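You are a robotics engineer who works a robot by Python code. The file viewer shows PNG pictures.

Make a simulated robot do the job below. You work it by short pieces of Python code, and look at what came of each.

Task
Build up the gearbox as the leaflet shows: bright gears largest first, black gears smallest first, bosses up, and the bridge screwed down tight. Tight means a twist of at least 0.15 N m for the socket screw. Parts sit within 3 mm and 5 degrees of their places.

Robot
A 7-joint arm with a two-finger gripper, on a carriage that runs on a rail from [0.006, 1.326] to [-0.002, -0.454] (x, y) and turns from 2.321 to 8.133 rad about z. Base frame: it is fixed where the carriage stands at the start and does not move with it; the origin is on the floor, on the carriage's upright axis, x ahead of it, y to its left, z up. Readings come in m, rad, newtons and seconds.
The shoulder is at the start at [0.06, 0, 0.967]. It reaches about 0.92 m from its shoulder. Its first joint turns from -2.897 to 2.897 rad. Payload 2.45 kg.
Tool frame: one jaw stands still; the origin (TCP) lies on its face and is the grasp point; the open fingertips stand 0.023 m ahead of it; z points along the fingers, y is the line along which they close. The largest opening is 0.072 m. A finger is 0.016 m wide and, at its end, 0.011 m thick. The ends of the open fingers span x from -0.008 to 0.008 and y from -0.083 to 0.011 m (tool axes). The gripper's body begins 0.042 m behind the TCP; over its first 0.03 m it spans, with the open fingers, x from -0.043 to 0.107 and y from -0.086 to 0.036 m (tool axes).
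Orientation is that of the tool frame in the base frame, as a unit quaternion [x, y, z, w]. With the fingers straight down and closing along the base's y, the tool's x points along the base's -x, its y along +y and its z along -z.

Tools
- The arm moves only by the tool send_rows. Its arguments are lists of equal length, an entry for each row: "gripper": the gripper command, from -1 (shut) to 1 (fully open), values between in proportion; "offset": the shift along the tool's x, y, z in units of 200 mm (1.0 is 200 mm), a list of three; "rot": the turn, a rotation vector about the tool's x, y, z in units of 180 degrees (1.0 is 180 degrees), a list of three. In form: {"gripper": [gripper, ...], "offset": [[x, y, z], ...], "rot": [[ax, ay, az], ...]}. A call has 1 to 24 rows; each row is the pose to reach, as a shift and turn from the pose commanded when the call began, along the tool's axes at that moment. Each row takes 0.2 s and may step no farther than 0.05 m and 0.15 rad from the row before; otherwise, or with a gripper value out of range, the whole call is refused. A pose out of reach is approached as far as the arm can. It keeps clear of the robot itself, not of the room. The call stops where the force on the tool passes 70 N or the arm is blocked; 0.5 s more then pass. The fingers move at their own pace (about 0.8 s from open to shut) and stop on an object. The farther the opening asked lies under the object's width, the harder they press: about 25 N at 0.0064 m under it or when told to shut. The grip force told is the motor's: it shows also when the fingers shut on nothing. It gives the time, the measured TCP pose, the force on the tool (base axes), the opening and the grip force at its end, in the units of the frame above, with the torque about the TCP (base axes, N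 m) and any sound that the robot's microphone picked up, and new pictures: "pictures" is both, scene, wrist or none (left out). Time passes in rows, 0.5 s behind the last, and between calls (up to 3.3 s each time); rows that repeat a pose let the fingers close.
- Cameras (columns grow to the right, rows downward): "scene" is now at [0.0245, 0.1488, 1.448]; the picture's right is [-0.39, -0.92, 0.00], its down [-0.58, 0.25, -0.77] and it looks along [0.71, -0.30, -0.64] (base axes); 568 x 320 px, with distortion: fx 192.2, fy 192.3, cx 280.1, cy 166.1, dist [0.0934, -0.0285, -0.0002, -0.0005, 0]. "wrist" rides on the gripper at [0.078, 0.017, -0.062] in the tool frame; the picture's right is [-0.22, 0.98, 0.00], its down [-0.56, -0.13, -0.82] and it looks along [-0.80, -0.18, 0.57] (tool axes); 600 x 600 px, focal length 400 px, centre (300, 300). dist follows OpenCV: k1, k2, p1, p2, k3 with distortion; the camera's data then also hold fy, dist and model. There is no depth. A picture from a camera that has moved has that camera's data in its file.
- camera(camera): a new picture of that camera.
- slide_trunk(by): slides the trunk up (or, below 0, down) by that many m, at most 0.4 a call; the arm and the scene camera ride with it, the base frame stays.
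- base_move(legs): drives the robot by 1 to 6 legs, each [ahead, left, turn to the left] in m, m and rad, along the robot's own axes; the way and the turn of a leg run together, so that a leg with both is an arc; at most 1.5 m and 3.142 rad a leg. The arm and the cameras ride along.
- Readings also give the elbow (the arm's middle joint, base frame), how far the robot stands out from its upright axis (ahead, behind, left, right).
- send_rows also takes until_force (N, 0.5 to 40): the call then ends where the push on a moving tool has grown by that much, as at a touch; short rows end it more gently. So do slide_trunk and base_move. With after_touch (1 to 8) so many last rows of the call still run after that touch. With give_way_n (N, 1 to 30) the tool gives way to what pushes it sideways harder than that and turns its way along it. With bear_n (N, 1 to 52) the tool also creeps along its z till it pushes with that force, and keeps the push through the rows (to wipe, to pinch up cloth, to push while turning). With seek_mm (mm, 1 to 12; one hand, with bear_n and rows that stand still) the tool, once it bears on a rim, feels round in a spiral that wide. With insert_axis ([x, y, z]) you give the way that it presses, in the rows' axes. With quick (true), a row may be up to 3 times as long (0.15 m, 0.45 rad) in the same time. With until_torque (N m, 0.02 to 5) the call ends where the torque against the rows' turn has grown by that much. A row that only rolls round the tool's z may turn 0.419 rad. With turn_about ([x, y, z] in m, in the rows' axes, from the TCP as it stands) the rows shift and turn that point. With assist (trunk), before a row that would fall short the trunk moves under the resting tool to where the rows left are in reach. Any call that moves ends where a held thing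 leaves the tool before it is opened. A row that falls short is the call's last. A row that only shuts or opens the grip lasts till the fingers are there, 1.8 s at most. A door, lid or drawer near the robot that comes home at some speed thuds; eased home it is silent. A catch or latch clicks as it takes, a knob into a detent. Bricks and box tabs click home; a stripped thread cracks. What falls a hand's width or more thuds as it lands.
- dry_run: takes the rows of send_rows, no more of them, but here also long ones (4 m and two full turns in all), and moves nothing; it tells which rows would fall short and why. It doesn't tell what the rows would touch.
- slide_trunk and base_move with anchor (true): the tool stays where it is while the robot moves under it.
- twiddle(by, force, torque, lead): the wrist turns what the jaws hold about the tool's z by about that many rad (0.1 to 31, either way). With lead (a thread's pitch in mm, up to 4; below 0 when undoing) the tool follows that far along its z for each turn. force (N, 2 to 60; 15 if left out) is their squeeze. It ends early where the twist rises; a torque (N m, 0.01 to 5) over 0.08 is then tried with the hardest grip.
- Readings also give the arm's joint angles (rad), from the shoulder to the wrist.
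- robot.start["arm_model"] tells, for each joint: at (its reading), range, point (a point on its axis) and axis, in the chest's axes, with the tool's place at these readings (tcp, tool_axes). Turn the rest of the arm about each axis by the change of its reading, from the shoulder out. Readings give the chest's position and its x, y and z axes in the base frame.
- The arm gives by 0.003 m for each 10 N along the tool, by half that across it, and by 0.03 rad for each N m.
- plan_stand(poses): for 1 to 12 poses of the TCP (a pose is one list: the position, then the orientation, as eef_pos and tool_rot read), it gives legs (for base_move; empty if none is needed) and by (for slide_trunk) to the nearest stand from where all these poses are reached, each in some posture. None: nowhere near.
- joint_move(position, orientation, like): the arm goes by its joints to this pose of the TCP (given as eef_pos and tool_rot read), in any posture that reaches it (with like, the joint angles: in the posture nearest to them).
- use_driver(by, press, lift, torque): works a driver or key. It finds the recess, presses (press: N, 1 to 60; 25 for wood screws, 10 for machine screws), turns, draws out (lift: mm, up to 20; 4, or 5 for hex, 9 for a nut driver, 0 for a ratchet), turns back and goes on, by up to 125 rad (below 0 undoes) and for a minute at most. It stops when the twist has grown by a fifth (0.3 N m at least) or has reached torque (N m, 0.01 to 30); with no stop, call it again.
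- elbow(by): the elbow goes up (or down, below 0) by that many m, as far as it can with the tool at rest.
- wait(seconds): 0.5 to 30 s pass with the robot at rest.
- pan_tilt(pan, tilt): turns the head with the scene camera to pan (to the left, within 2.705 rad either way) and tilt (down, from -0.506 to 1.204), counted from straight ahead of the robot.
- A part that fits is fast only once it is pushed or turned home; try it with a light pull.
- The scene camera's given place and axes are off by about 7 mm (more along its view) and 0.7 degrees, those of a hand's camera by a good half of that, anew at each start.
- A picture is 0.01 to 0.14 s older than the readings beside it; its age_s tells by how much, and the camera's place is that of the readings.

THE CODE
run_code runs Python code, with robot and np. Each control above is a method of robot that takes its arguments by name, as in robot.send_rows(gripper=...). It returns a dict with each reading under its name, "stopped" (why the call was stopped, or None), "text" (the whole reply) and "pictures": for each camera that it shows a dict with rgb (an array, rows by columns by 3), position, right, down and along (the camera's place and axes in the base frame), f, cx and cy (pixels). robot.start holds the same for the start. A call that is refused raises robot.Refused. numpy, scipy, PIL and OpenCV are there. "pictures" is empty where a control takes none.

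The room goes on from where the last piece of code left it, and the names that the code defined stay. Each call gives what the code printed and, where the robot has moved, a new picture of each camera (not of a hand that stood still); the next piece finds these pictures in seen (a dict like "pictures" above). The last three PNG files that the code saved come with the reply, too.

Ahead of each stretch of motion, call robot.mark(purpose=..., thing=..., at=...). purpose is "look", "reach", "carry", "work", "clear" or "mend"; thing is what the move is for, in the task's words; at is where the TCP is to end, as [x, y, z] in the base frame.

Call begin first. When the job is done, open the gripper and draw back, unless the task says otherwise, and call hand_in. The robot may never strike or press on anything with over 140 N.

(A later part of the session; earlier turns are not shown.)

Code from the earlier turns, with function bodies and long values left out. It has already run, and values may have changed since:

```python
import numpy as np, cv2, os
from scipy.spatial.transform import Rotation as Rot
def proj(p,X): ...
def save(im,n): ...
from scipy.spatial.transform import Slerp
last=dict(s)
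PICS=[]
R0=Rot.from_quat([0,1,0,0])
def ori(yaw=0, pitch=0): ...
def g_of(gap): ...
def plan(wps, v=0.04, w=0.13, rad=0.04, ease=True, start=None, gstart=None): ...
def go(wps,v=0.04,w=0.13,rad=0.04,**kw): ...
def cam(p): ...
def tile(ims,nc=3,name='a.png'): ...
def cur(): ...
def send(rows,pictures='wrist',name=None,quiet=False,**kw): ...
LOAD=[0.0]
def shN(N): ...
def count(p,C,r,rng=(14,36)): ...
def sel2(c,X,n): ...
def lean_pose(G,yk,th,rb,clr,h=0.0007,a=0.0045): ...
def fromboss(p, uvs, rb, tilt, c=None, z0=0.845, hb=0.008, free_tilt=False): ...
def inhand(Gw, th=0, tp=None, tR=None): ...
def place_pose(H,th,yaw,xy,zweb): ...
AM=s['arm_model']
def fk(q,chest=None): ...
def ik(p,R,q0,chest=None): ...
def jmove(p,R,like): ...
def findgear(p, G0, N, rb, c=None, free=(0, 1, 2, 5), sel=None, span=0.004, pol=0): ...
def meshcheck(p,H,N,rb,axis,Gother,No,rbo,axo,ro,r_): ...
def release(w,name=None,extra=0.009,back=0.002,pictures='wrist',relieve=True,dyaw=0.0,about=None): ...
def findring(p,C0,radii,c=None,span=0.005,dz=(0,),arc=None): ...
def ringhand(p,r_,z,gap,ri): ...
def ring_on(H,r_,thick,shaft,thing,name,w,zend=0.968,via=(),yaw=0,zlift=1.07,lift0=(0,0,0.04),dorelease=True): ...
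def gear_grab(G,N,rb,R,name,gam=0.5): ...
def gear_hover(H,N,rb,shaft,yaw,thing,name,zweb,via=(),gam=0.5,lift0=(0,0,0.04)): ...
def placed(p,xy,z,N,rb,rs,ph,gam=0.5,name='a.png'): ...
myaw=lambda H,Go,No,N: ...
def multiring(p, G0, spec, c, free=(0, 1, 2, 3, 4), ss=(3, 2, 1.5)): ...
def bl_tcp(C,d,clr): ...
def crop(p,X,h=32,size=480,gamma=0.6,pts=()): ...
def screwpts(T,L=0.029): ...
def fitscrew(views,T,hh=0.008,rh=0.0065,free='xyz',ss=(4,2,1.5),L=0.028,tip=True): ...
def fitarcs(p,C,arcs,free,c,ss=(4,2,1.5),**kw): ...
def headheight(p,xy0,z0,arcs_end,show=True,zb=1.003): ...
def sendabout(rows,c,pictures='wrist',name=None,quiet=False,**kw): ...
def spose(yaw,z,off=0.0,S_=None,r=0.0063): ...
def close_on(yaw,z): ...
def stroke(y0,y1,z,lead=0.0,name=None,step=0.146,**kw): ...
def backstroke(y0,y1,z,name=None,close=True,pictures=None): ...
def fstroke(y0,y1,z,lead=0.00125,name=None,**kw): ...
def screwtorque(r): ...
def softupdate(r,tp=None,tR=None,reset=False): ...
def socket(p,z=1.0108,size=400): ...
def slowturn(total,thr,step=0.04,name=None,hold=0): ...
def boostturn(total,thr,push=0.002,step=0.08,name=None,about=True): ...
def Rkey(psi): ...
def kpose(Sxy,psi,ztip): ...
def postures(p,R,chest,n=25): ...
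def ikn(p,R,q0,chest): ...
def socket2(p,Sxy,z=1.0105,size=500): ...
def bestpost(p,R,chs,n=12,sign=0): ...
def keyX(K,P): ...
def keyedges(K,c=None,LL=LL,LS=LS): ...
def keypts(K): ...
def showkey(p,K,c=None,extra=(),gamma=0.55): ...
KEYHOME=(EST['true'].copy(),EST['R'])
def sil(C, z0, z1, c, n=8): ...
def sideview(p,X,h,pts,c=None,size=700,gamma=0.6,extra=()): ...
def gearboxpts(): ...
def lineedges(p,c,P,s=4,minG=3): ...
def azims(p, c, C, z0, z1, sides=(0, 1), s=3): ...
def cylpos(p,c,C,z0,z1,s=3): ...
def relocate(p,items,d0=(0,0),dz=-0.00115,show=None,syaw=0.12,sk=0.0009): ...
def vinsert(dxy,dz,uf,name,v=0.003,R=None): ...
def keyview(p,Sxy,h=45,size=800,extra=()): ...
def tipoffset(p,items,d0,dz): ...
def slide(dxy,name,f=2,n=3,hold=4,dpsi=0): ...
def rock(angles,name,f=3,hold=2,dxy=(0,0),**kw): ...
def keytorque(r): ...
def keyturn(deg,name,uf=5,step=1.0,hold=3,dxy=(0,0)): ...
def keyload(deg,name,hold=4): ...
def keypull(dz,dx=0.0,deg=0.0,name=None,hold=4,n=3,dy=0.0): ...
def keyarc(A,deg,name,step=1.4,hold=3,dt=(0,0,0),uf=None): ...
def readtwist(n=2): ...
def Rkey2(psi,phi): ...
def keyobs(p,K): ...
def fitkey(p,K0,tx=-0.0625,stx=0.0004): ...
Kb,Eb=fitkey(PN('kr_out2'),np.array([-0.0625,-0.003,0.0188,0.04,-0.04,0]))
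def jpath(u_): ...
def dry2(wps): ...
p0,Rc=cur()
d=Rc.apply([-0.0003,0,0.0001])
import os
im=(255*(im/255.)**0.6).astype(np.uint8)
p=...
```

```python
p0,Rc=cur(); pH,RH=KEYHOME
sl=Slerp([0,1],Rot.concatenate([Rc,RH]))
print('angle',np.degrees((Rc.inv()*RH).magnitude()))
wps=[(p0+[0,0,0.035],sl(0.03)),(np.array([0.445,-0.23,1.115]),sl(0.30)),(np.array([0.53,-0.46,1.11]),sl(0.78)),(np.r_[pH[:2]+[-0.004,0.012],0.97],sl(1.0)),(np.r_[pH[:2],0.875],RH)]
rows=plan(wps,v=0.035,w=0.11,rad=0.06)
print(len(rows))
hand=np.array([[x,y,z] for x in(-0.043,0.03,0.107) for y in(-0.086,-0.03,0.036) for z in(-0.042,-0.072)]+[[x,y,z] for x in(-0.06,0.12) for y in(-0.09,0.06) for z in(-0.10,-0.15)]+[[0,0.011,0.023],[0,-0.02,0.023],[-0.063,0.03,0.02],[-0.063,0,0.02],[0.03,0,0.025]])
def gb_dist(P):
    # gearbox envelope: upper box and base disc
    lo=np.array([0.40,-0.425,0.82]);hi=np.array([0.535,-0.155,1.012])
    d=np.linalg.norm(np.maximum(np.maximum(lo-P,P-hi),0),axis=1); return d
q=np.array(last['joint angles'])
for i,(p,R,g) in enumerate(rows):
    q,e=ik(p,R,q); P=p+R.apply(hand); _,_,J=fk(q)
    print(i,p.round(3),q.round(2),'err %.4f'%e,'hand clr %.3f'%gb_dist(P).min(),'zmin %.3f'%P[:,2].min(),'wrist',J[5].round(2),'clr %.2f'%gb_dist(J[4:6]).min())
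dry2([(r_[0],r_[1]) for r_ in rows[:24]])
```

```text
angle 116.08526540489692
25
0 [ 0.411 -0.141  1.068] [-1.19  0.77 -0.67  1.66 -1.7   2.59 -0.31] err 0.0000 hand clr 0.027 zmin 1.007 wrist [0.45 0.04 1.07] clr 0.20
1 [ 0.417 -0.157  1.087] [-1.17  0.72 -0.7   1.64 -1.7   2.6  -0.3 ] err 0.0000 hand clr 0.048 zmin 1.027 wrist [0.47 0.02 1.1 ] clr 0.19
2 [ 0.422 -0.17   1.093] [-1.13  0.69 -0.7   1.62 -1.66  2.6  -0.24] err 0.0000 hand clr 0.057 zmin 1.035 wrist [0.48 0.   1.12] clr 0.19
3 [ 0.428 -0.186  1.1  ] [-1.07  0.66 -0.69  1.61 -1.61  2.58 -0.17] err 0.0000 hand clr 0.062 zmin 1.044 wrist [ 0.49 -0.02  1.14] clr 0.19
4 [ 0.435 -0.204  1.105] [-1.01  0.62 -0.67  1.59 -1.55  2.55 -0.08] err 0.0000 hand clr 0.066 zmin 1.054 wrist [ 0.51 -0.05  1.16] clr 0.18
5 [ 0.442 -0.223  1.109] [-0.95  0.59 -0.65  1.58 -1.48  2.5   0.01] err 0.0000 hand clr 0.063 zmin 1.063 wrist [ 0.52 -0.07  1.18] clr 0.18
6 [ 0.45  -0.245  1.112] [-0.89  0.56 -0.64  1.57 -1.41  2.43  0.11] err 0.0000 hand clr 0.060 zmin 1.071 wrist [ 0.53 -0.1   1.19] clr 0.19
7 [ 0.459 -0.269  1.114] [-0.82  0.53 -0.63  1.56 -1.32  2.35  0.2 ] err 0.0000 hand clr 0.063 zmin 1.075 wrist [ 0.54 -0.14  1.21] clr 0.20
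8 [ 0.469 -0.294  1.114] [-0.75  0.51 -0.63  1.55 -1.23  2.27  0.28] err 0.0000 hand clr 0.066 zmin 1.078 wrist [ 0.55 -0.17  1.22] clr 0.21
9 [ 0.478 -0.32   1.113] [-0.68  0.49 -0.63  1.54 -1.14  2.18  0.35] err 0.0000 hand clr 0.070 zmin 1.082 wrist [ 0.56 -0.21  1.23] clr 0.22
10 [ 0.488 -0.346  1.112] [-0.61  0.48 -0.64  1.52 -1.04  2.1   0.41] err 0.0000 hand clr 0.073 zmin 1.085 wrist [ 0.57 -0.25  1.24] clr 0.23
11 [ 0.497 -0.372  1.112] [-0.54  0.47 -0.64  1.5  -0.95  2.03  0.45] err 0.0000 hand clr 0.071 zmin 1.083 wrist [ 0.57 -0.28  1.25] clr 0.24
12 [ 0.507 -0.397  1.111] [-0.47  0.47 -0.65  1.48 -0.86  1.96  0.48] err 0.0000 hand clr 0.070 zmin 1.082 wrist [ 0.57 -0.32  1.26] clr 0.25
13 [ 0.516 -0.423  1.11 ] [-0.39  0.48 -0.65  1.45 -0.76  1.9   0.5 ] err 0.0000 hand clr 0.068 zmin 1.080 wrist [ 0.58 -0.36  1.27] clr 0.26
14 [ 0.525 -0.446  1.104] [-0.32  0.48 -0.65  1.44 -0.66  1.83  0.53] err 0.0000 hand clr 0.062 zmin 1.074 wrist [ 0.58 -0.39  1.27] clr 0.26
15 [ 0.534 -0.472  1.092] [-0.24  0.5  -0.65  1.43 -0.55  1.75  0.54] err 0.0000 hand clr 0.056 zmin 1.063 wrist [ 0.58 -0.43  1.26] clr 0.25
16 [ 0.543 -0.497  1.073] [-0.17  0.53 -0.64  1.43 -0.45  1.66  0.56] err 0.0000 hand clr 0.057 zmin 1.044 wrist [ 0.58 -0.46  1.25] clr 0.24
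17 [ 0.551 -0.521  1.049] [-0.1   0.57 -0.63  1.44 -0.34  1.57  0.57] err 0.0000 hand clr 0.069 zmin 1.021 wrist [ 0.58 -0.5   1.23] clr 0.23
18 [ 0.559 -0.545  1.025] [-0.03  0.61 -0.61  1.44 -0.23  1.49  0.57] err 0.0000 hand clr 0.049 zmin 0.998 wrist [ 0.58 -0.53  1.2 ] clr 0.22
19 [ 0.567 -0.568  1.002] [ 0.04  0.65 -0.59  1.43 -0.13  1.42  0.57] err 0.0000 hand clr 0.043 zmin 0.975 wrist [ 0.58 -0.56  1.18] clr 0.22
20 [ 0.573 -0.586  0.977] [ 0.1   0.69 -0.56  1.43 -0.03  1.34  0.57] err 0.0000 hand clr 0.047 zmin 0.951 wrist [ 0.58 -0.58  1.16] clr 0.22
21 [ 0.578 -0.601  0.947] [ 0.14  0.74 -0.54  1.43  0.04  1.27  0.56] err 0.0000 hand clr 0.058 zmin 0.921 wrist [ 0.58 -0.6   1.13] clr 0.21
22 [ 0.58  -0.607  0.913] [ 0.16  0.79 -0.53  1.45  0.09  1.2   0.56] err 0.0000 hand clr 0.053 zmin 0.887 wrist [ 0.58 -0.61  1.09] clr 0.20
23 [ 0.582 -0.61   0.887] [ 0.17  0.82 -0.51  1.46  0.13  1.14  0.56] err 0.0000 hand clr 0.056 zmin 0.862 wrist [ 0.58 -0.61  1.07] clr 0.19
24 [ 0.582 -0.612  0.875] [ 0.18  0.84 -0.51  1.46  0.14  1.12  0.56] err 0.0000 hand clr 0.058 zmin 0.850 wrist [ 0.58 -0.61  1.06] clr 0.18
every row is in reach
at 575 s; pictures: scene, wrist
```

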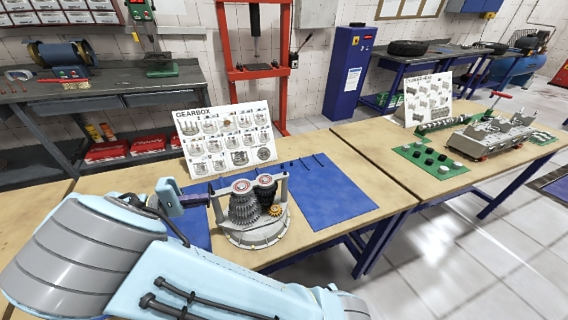

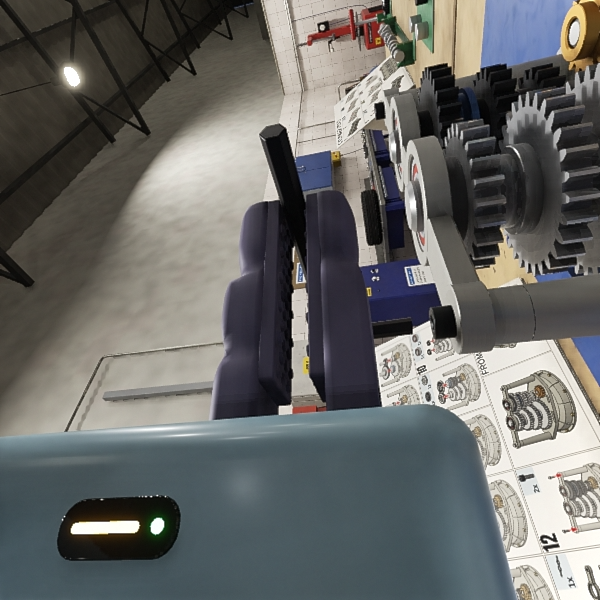

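```python
RK=ori(-95.8,-4.3); print('key dir z',RK.apply([0.997,0,0.075]).round(3))
gp=pH+RH.apply([0,0,0.0212])              # where the grip point lay
pK=np.r_[gp[:2],0.8275]-RK.apply([0,0,0.0225]); print(pK)
sl=Slerp([0,1],Rot.concatenate([Rc,RK]))
wps=[(p0+[0,0,0.035],sl(0.03)),(np.array([0.445,-0.23,1.115]),sl(0.30)),(np.array([0.53,-0.47,1.11]),sl(0.79)),(np.r_[pK[:2]+[-0.004,0.010],0.97],sl(1.0)),(np.r_[pK[:2],0.862],RK)]
rows=plan(wps,v=0.038,w=0.12,rad=0.06); print(len(rows))
print(min(gb_dist(p+R.apply(hand)).min() for p,R,g in rows[1:]))
robot.mark(purpose='carry',thing='hex key back to its place on the mat',at=pK.round(4).tolist())
r=send(rows,name='kb_h')
if not r['stopped'] and np.linalg.norm(np.array(r['eef_pos'])-rows[-1][0])<0.004:
    r=go([(pK+[0,0,-0.0015],RK)],v=0.004,until_force=3,name='kb_dn')
print(r['joint angles'])
```

```text
key dir z [ 0.101  0.995 -0.   ]
[ 0.5818 -0.6138  0.8499]
24
0.048615852713242313
t 580.5 pos [ 0.5808 -0.6123  0.8604] est [ 0.5814 -0.6131  0.8604] rpy [ -0.06   4.54 -95.52] F [-0.7, 0.5, -0.2] T [0.0, -0.02, -0.04] gap 0.0073 gf 24.9 stop None
t 581.8 pos [ 0.5826 -0.6132  0.8502] est [ 0.582  -0.6139  0.849 ] rpy [ -0.12   3.97 -95.93] F [0.3, 0.8, 1.1] T [-0.07, 0.0, -0.01] gap 0.0073 gf 24.6 stop None
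[0.197, 0.895, -0.529, 1.454, 0.255, 1.152, 0.461]
at 582 s; pictures: scene, wrist
```

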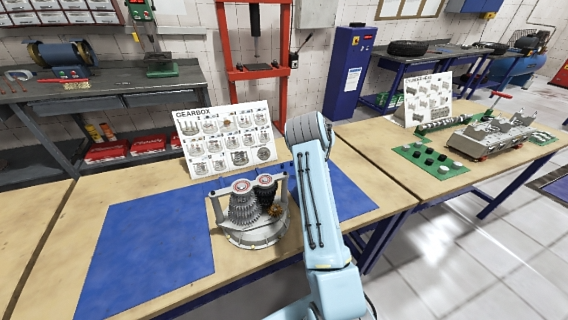

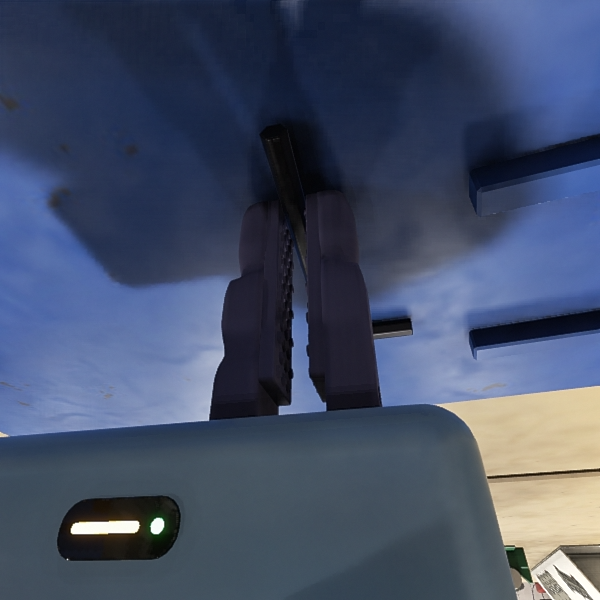

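```python
p1,R1=cur()
pe=np.array([0.545,-0.60,1.03])
robot.mark(purpose='clear',thing='hex key (let go, draw back)',at=pe.tolist())
LOAD[0]=0
b=p1+R1.apply([0,0.0015,0])+[0,0,0.0005]
rows=[(p1,R1,g_of(0.013)),(b,R1,g_of(0.018)),(b,R1,g_of(0.018))]
rows+=plan([(b+[0,0,0.03],R1,g_of(0.024)),(pe,ori(-95.8,0),1.0)],v=0.035,rad=0.03,start=(b,R1),gstart=g_of(0.018))
rows+=[rows[-1]]
r=send(rows,name='kb_clear',pictures='both')
```

```text
t 584.9 pos [ 0.5447 -0.5997  1.0304] est [ 0.5447 -0.6     1.0307] rpy [ -0.08  -0.09 -96.16] F [-0.1, 0.1, 0.3] T [-0.01, 0.0, 0.02] gap 0.0715 gf 0.1 stop None
at 585 s; pictures: scene, wrist
```

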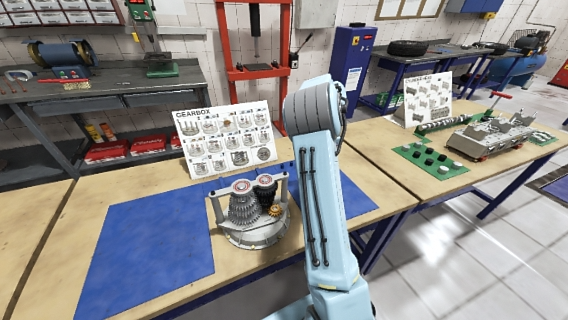

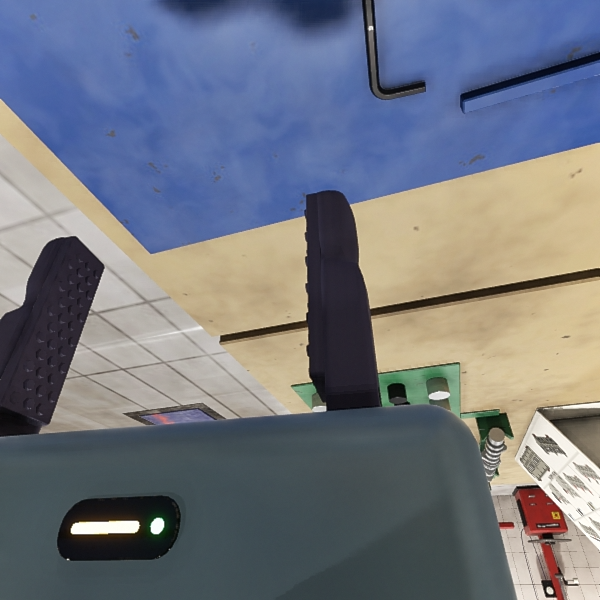

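```python
pw=[p for p in PICS if p['cam']=='wrist'][-1]
c=cam(pw)
# where the key lay at the start (key pose in the hand when first gripped)
pts=np.array([pH+RH.apply(v) for v in ([-0.0625,0.029,0.0212],[-0.0625,-0.003,0.0212],[-0.02,-0.003,0.0212])])
print(pts.round(4),proj(c,pts).round(1))
ims=[robot.camera(camera='scene')['pictures']['scene']['rgb'].astype(float) for _ in range(8)]
sc=np.mean(ims,0).astype(np.uint8)
save(cv2.resize(sc[150:265,185:315],None,fx=8,fy=8,interpolation=cv2.INTER_CUBIC),'final_scene.png')
side=[p for p in PICS if p['name'] in('L_out','kr_out2','kl_h')]
tile([np.ascontiguousarray((255*(np.rot90(p['rgb'],-1)/255.)**0.75).astype(np.uint8)) for p in side],3,'final_side.png')
print([p['name'] for p in PICS if p['name'] and 'leaf' in p['name']], os.listdir('.'))
```

```text
[[ 0.6044 -0.6773  0.8275]
 [ 0.5726 -0.674   0.8277]
 [ 0.5769 -0.6317  0.8274]] [[425.1  85. ]
 [376.3  95.8]
 [371.5  26.2]]
['leaf1', 'leaf1'] ['now.json', '.link', 'final_scene.png', '.new', 'a.png', '.mark', 'c.png', '.shown', 'lhead.png', 'printed.txt', 'pics', 'final_side.png', 'ov.png', 'x.png', 'b.png']
at 585 s; pictures: final_scene.png, final_side.png
```

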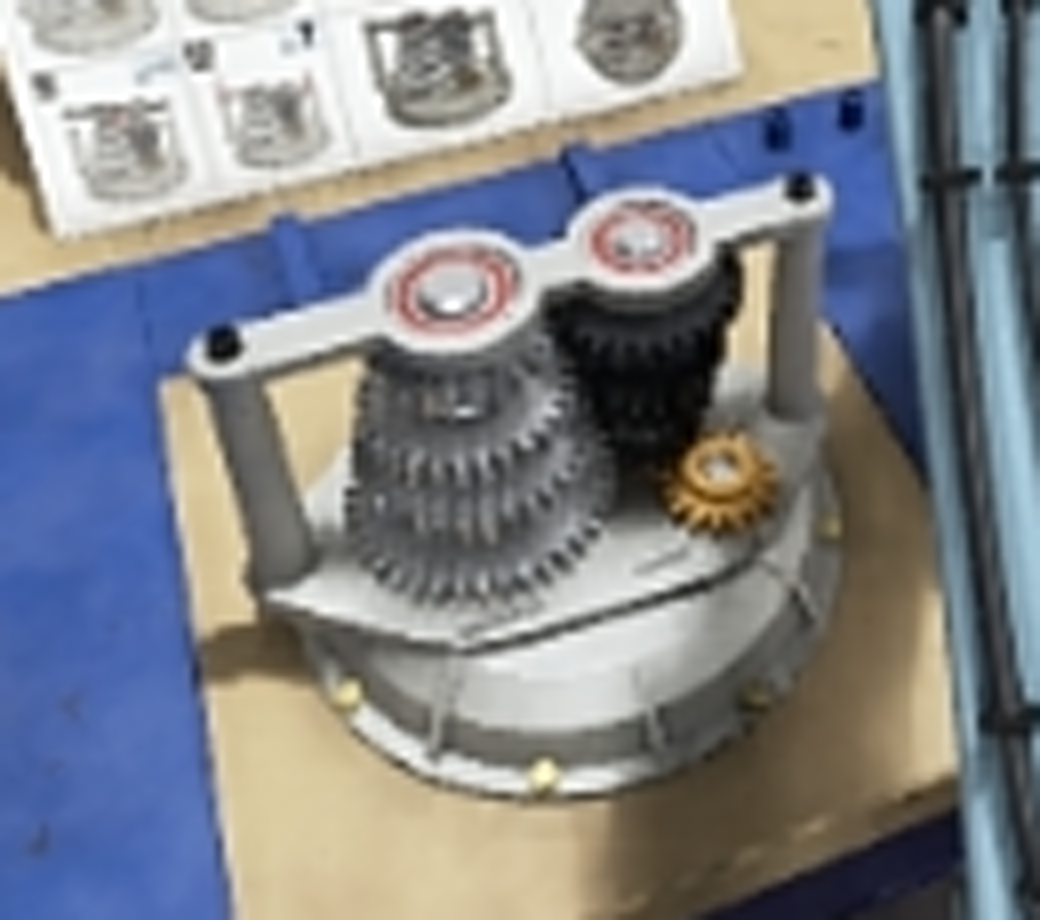

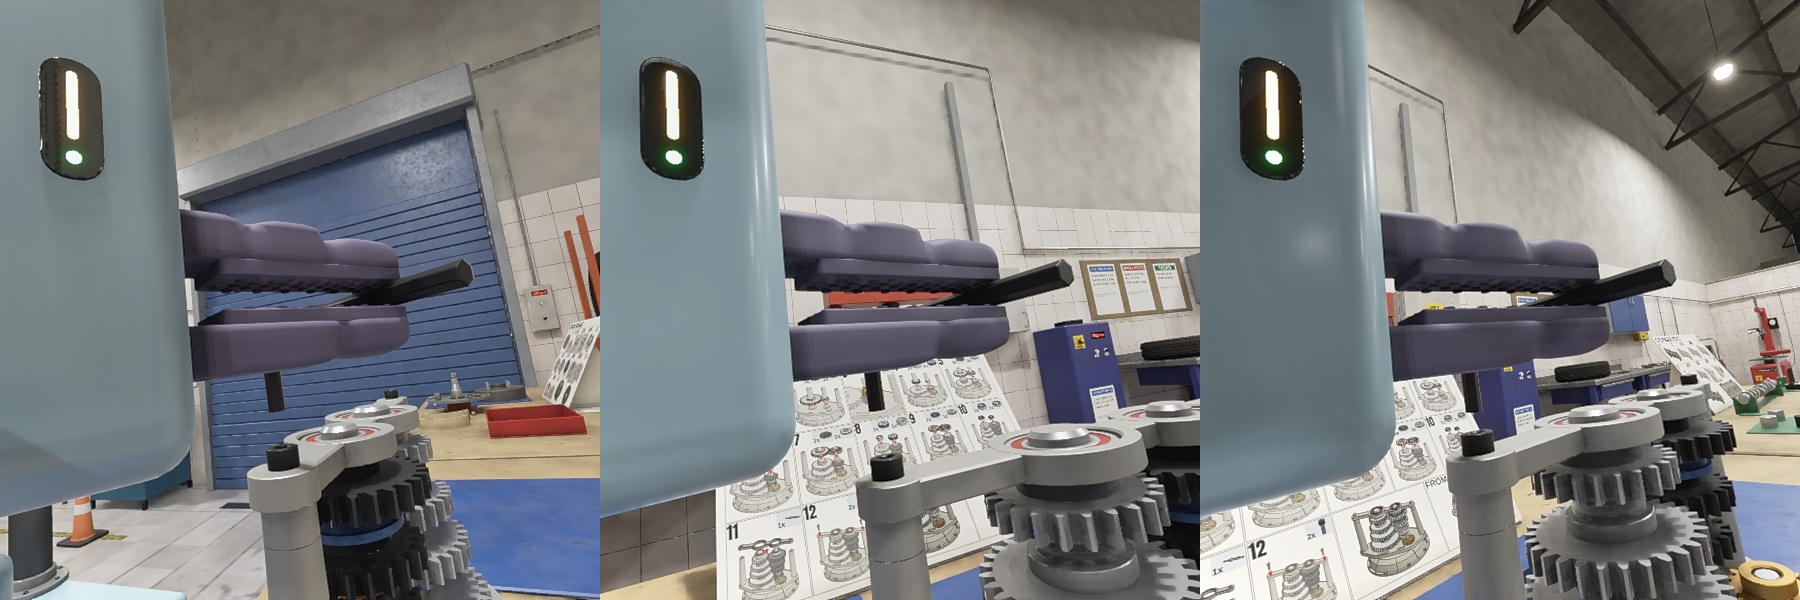

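Request:
hand_in()

```text
Handed in.
```

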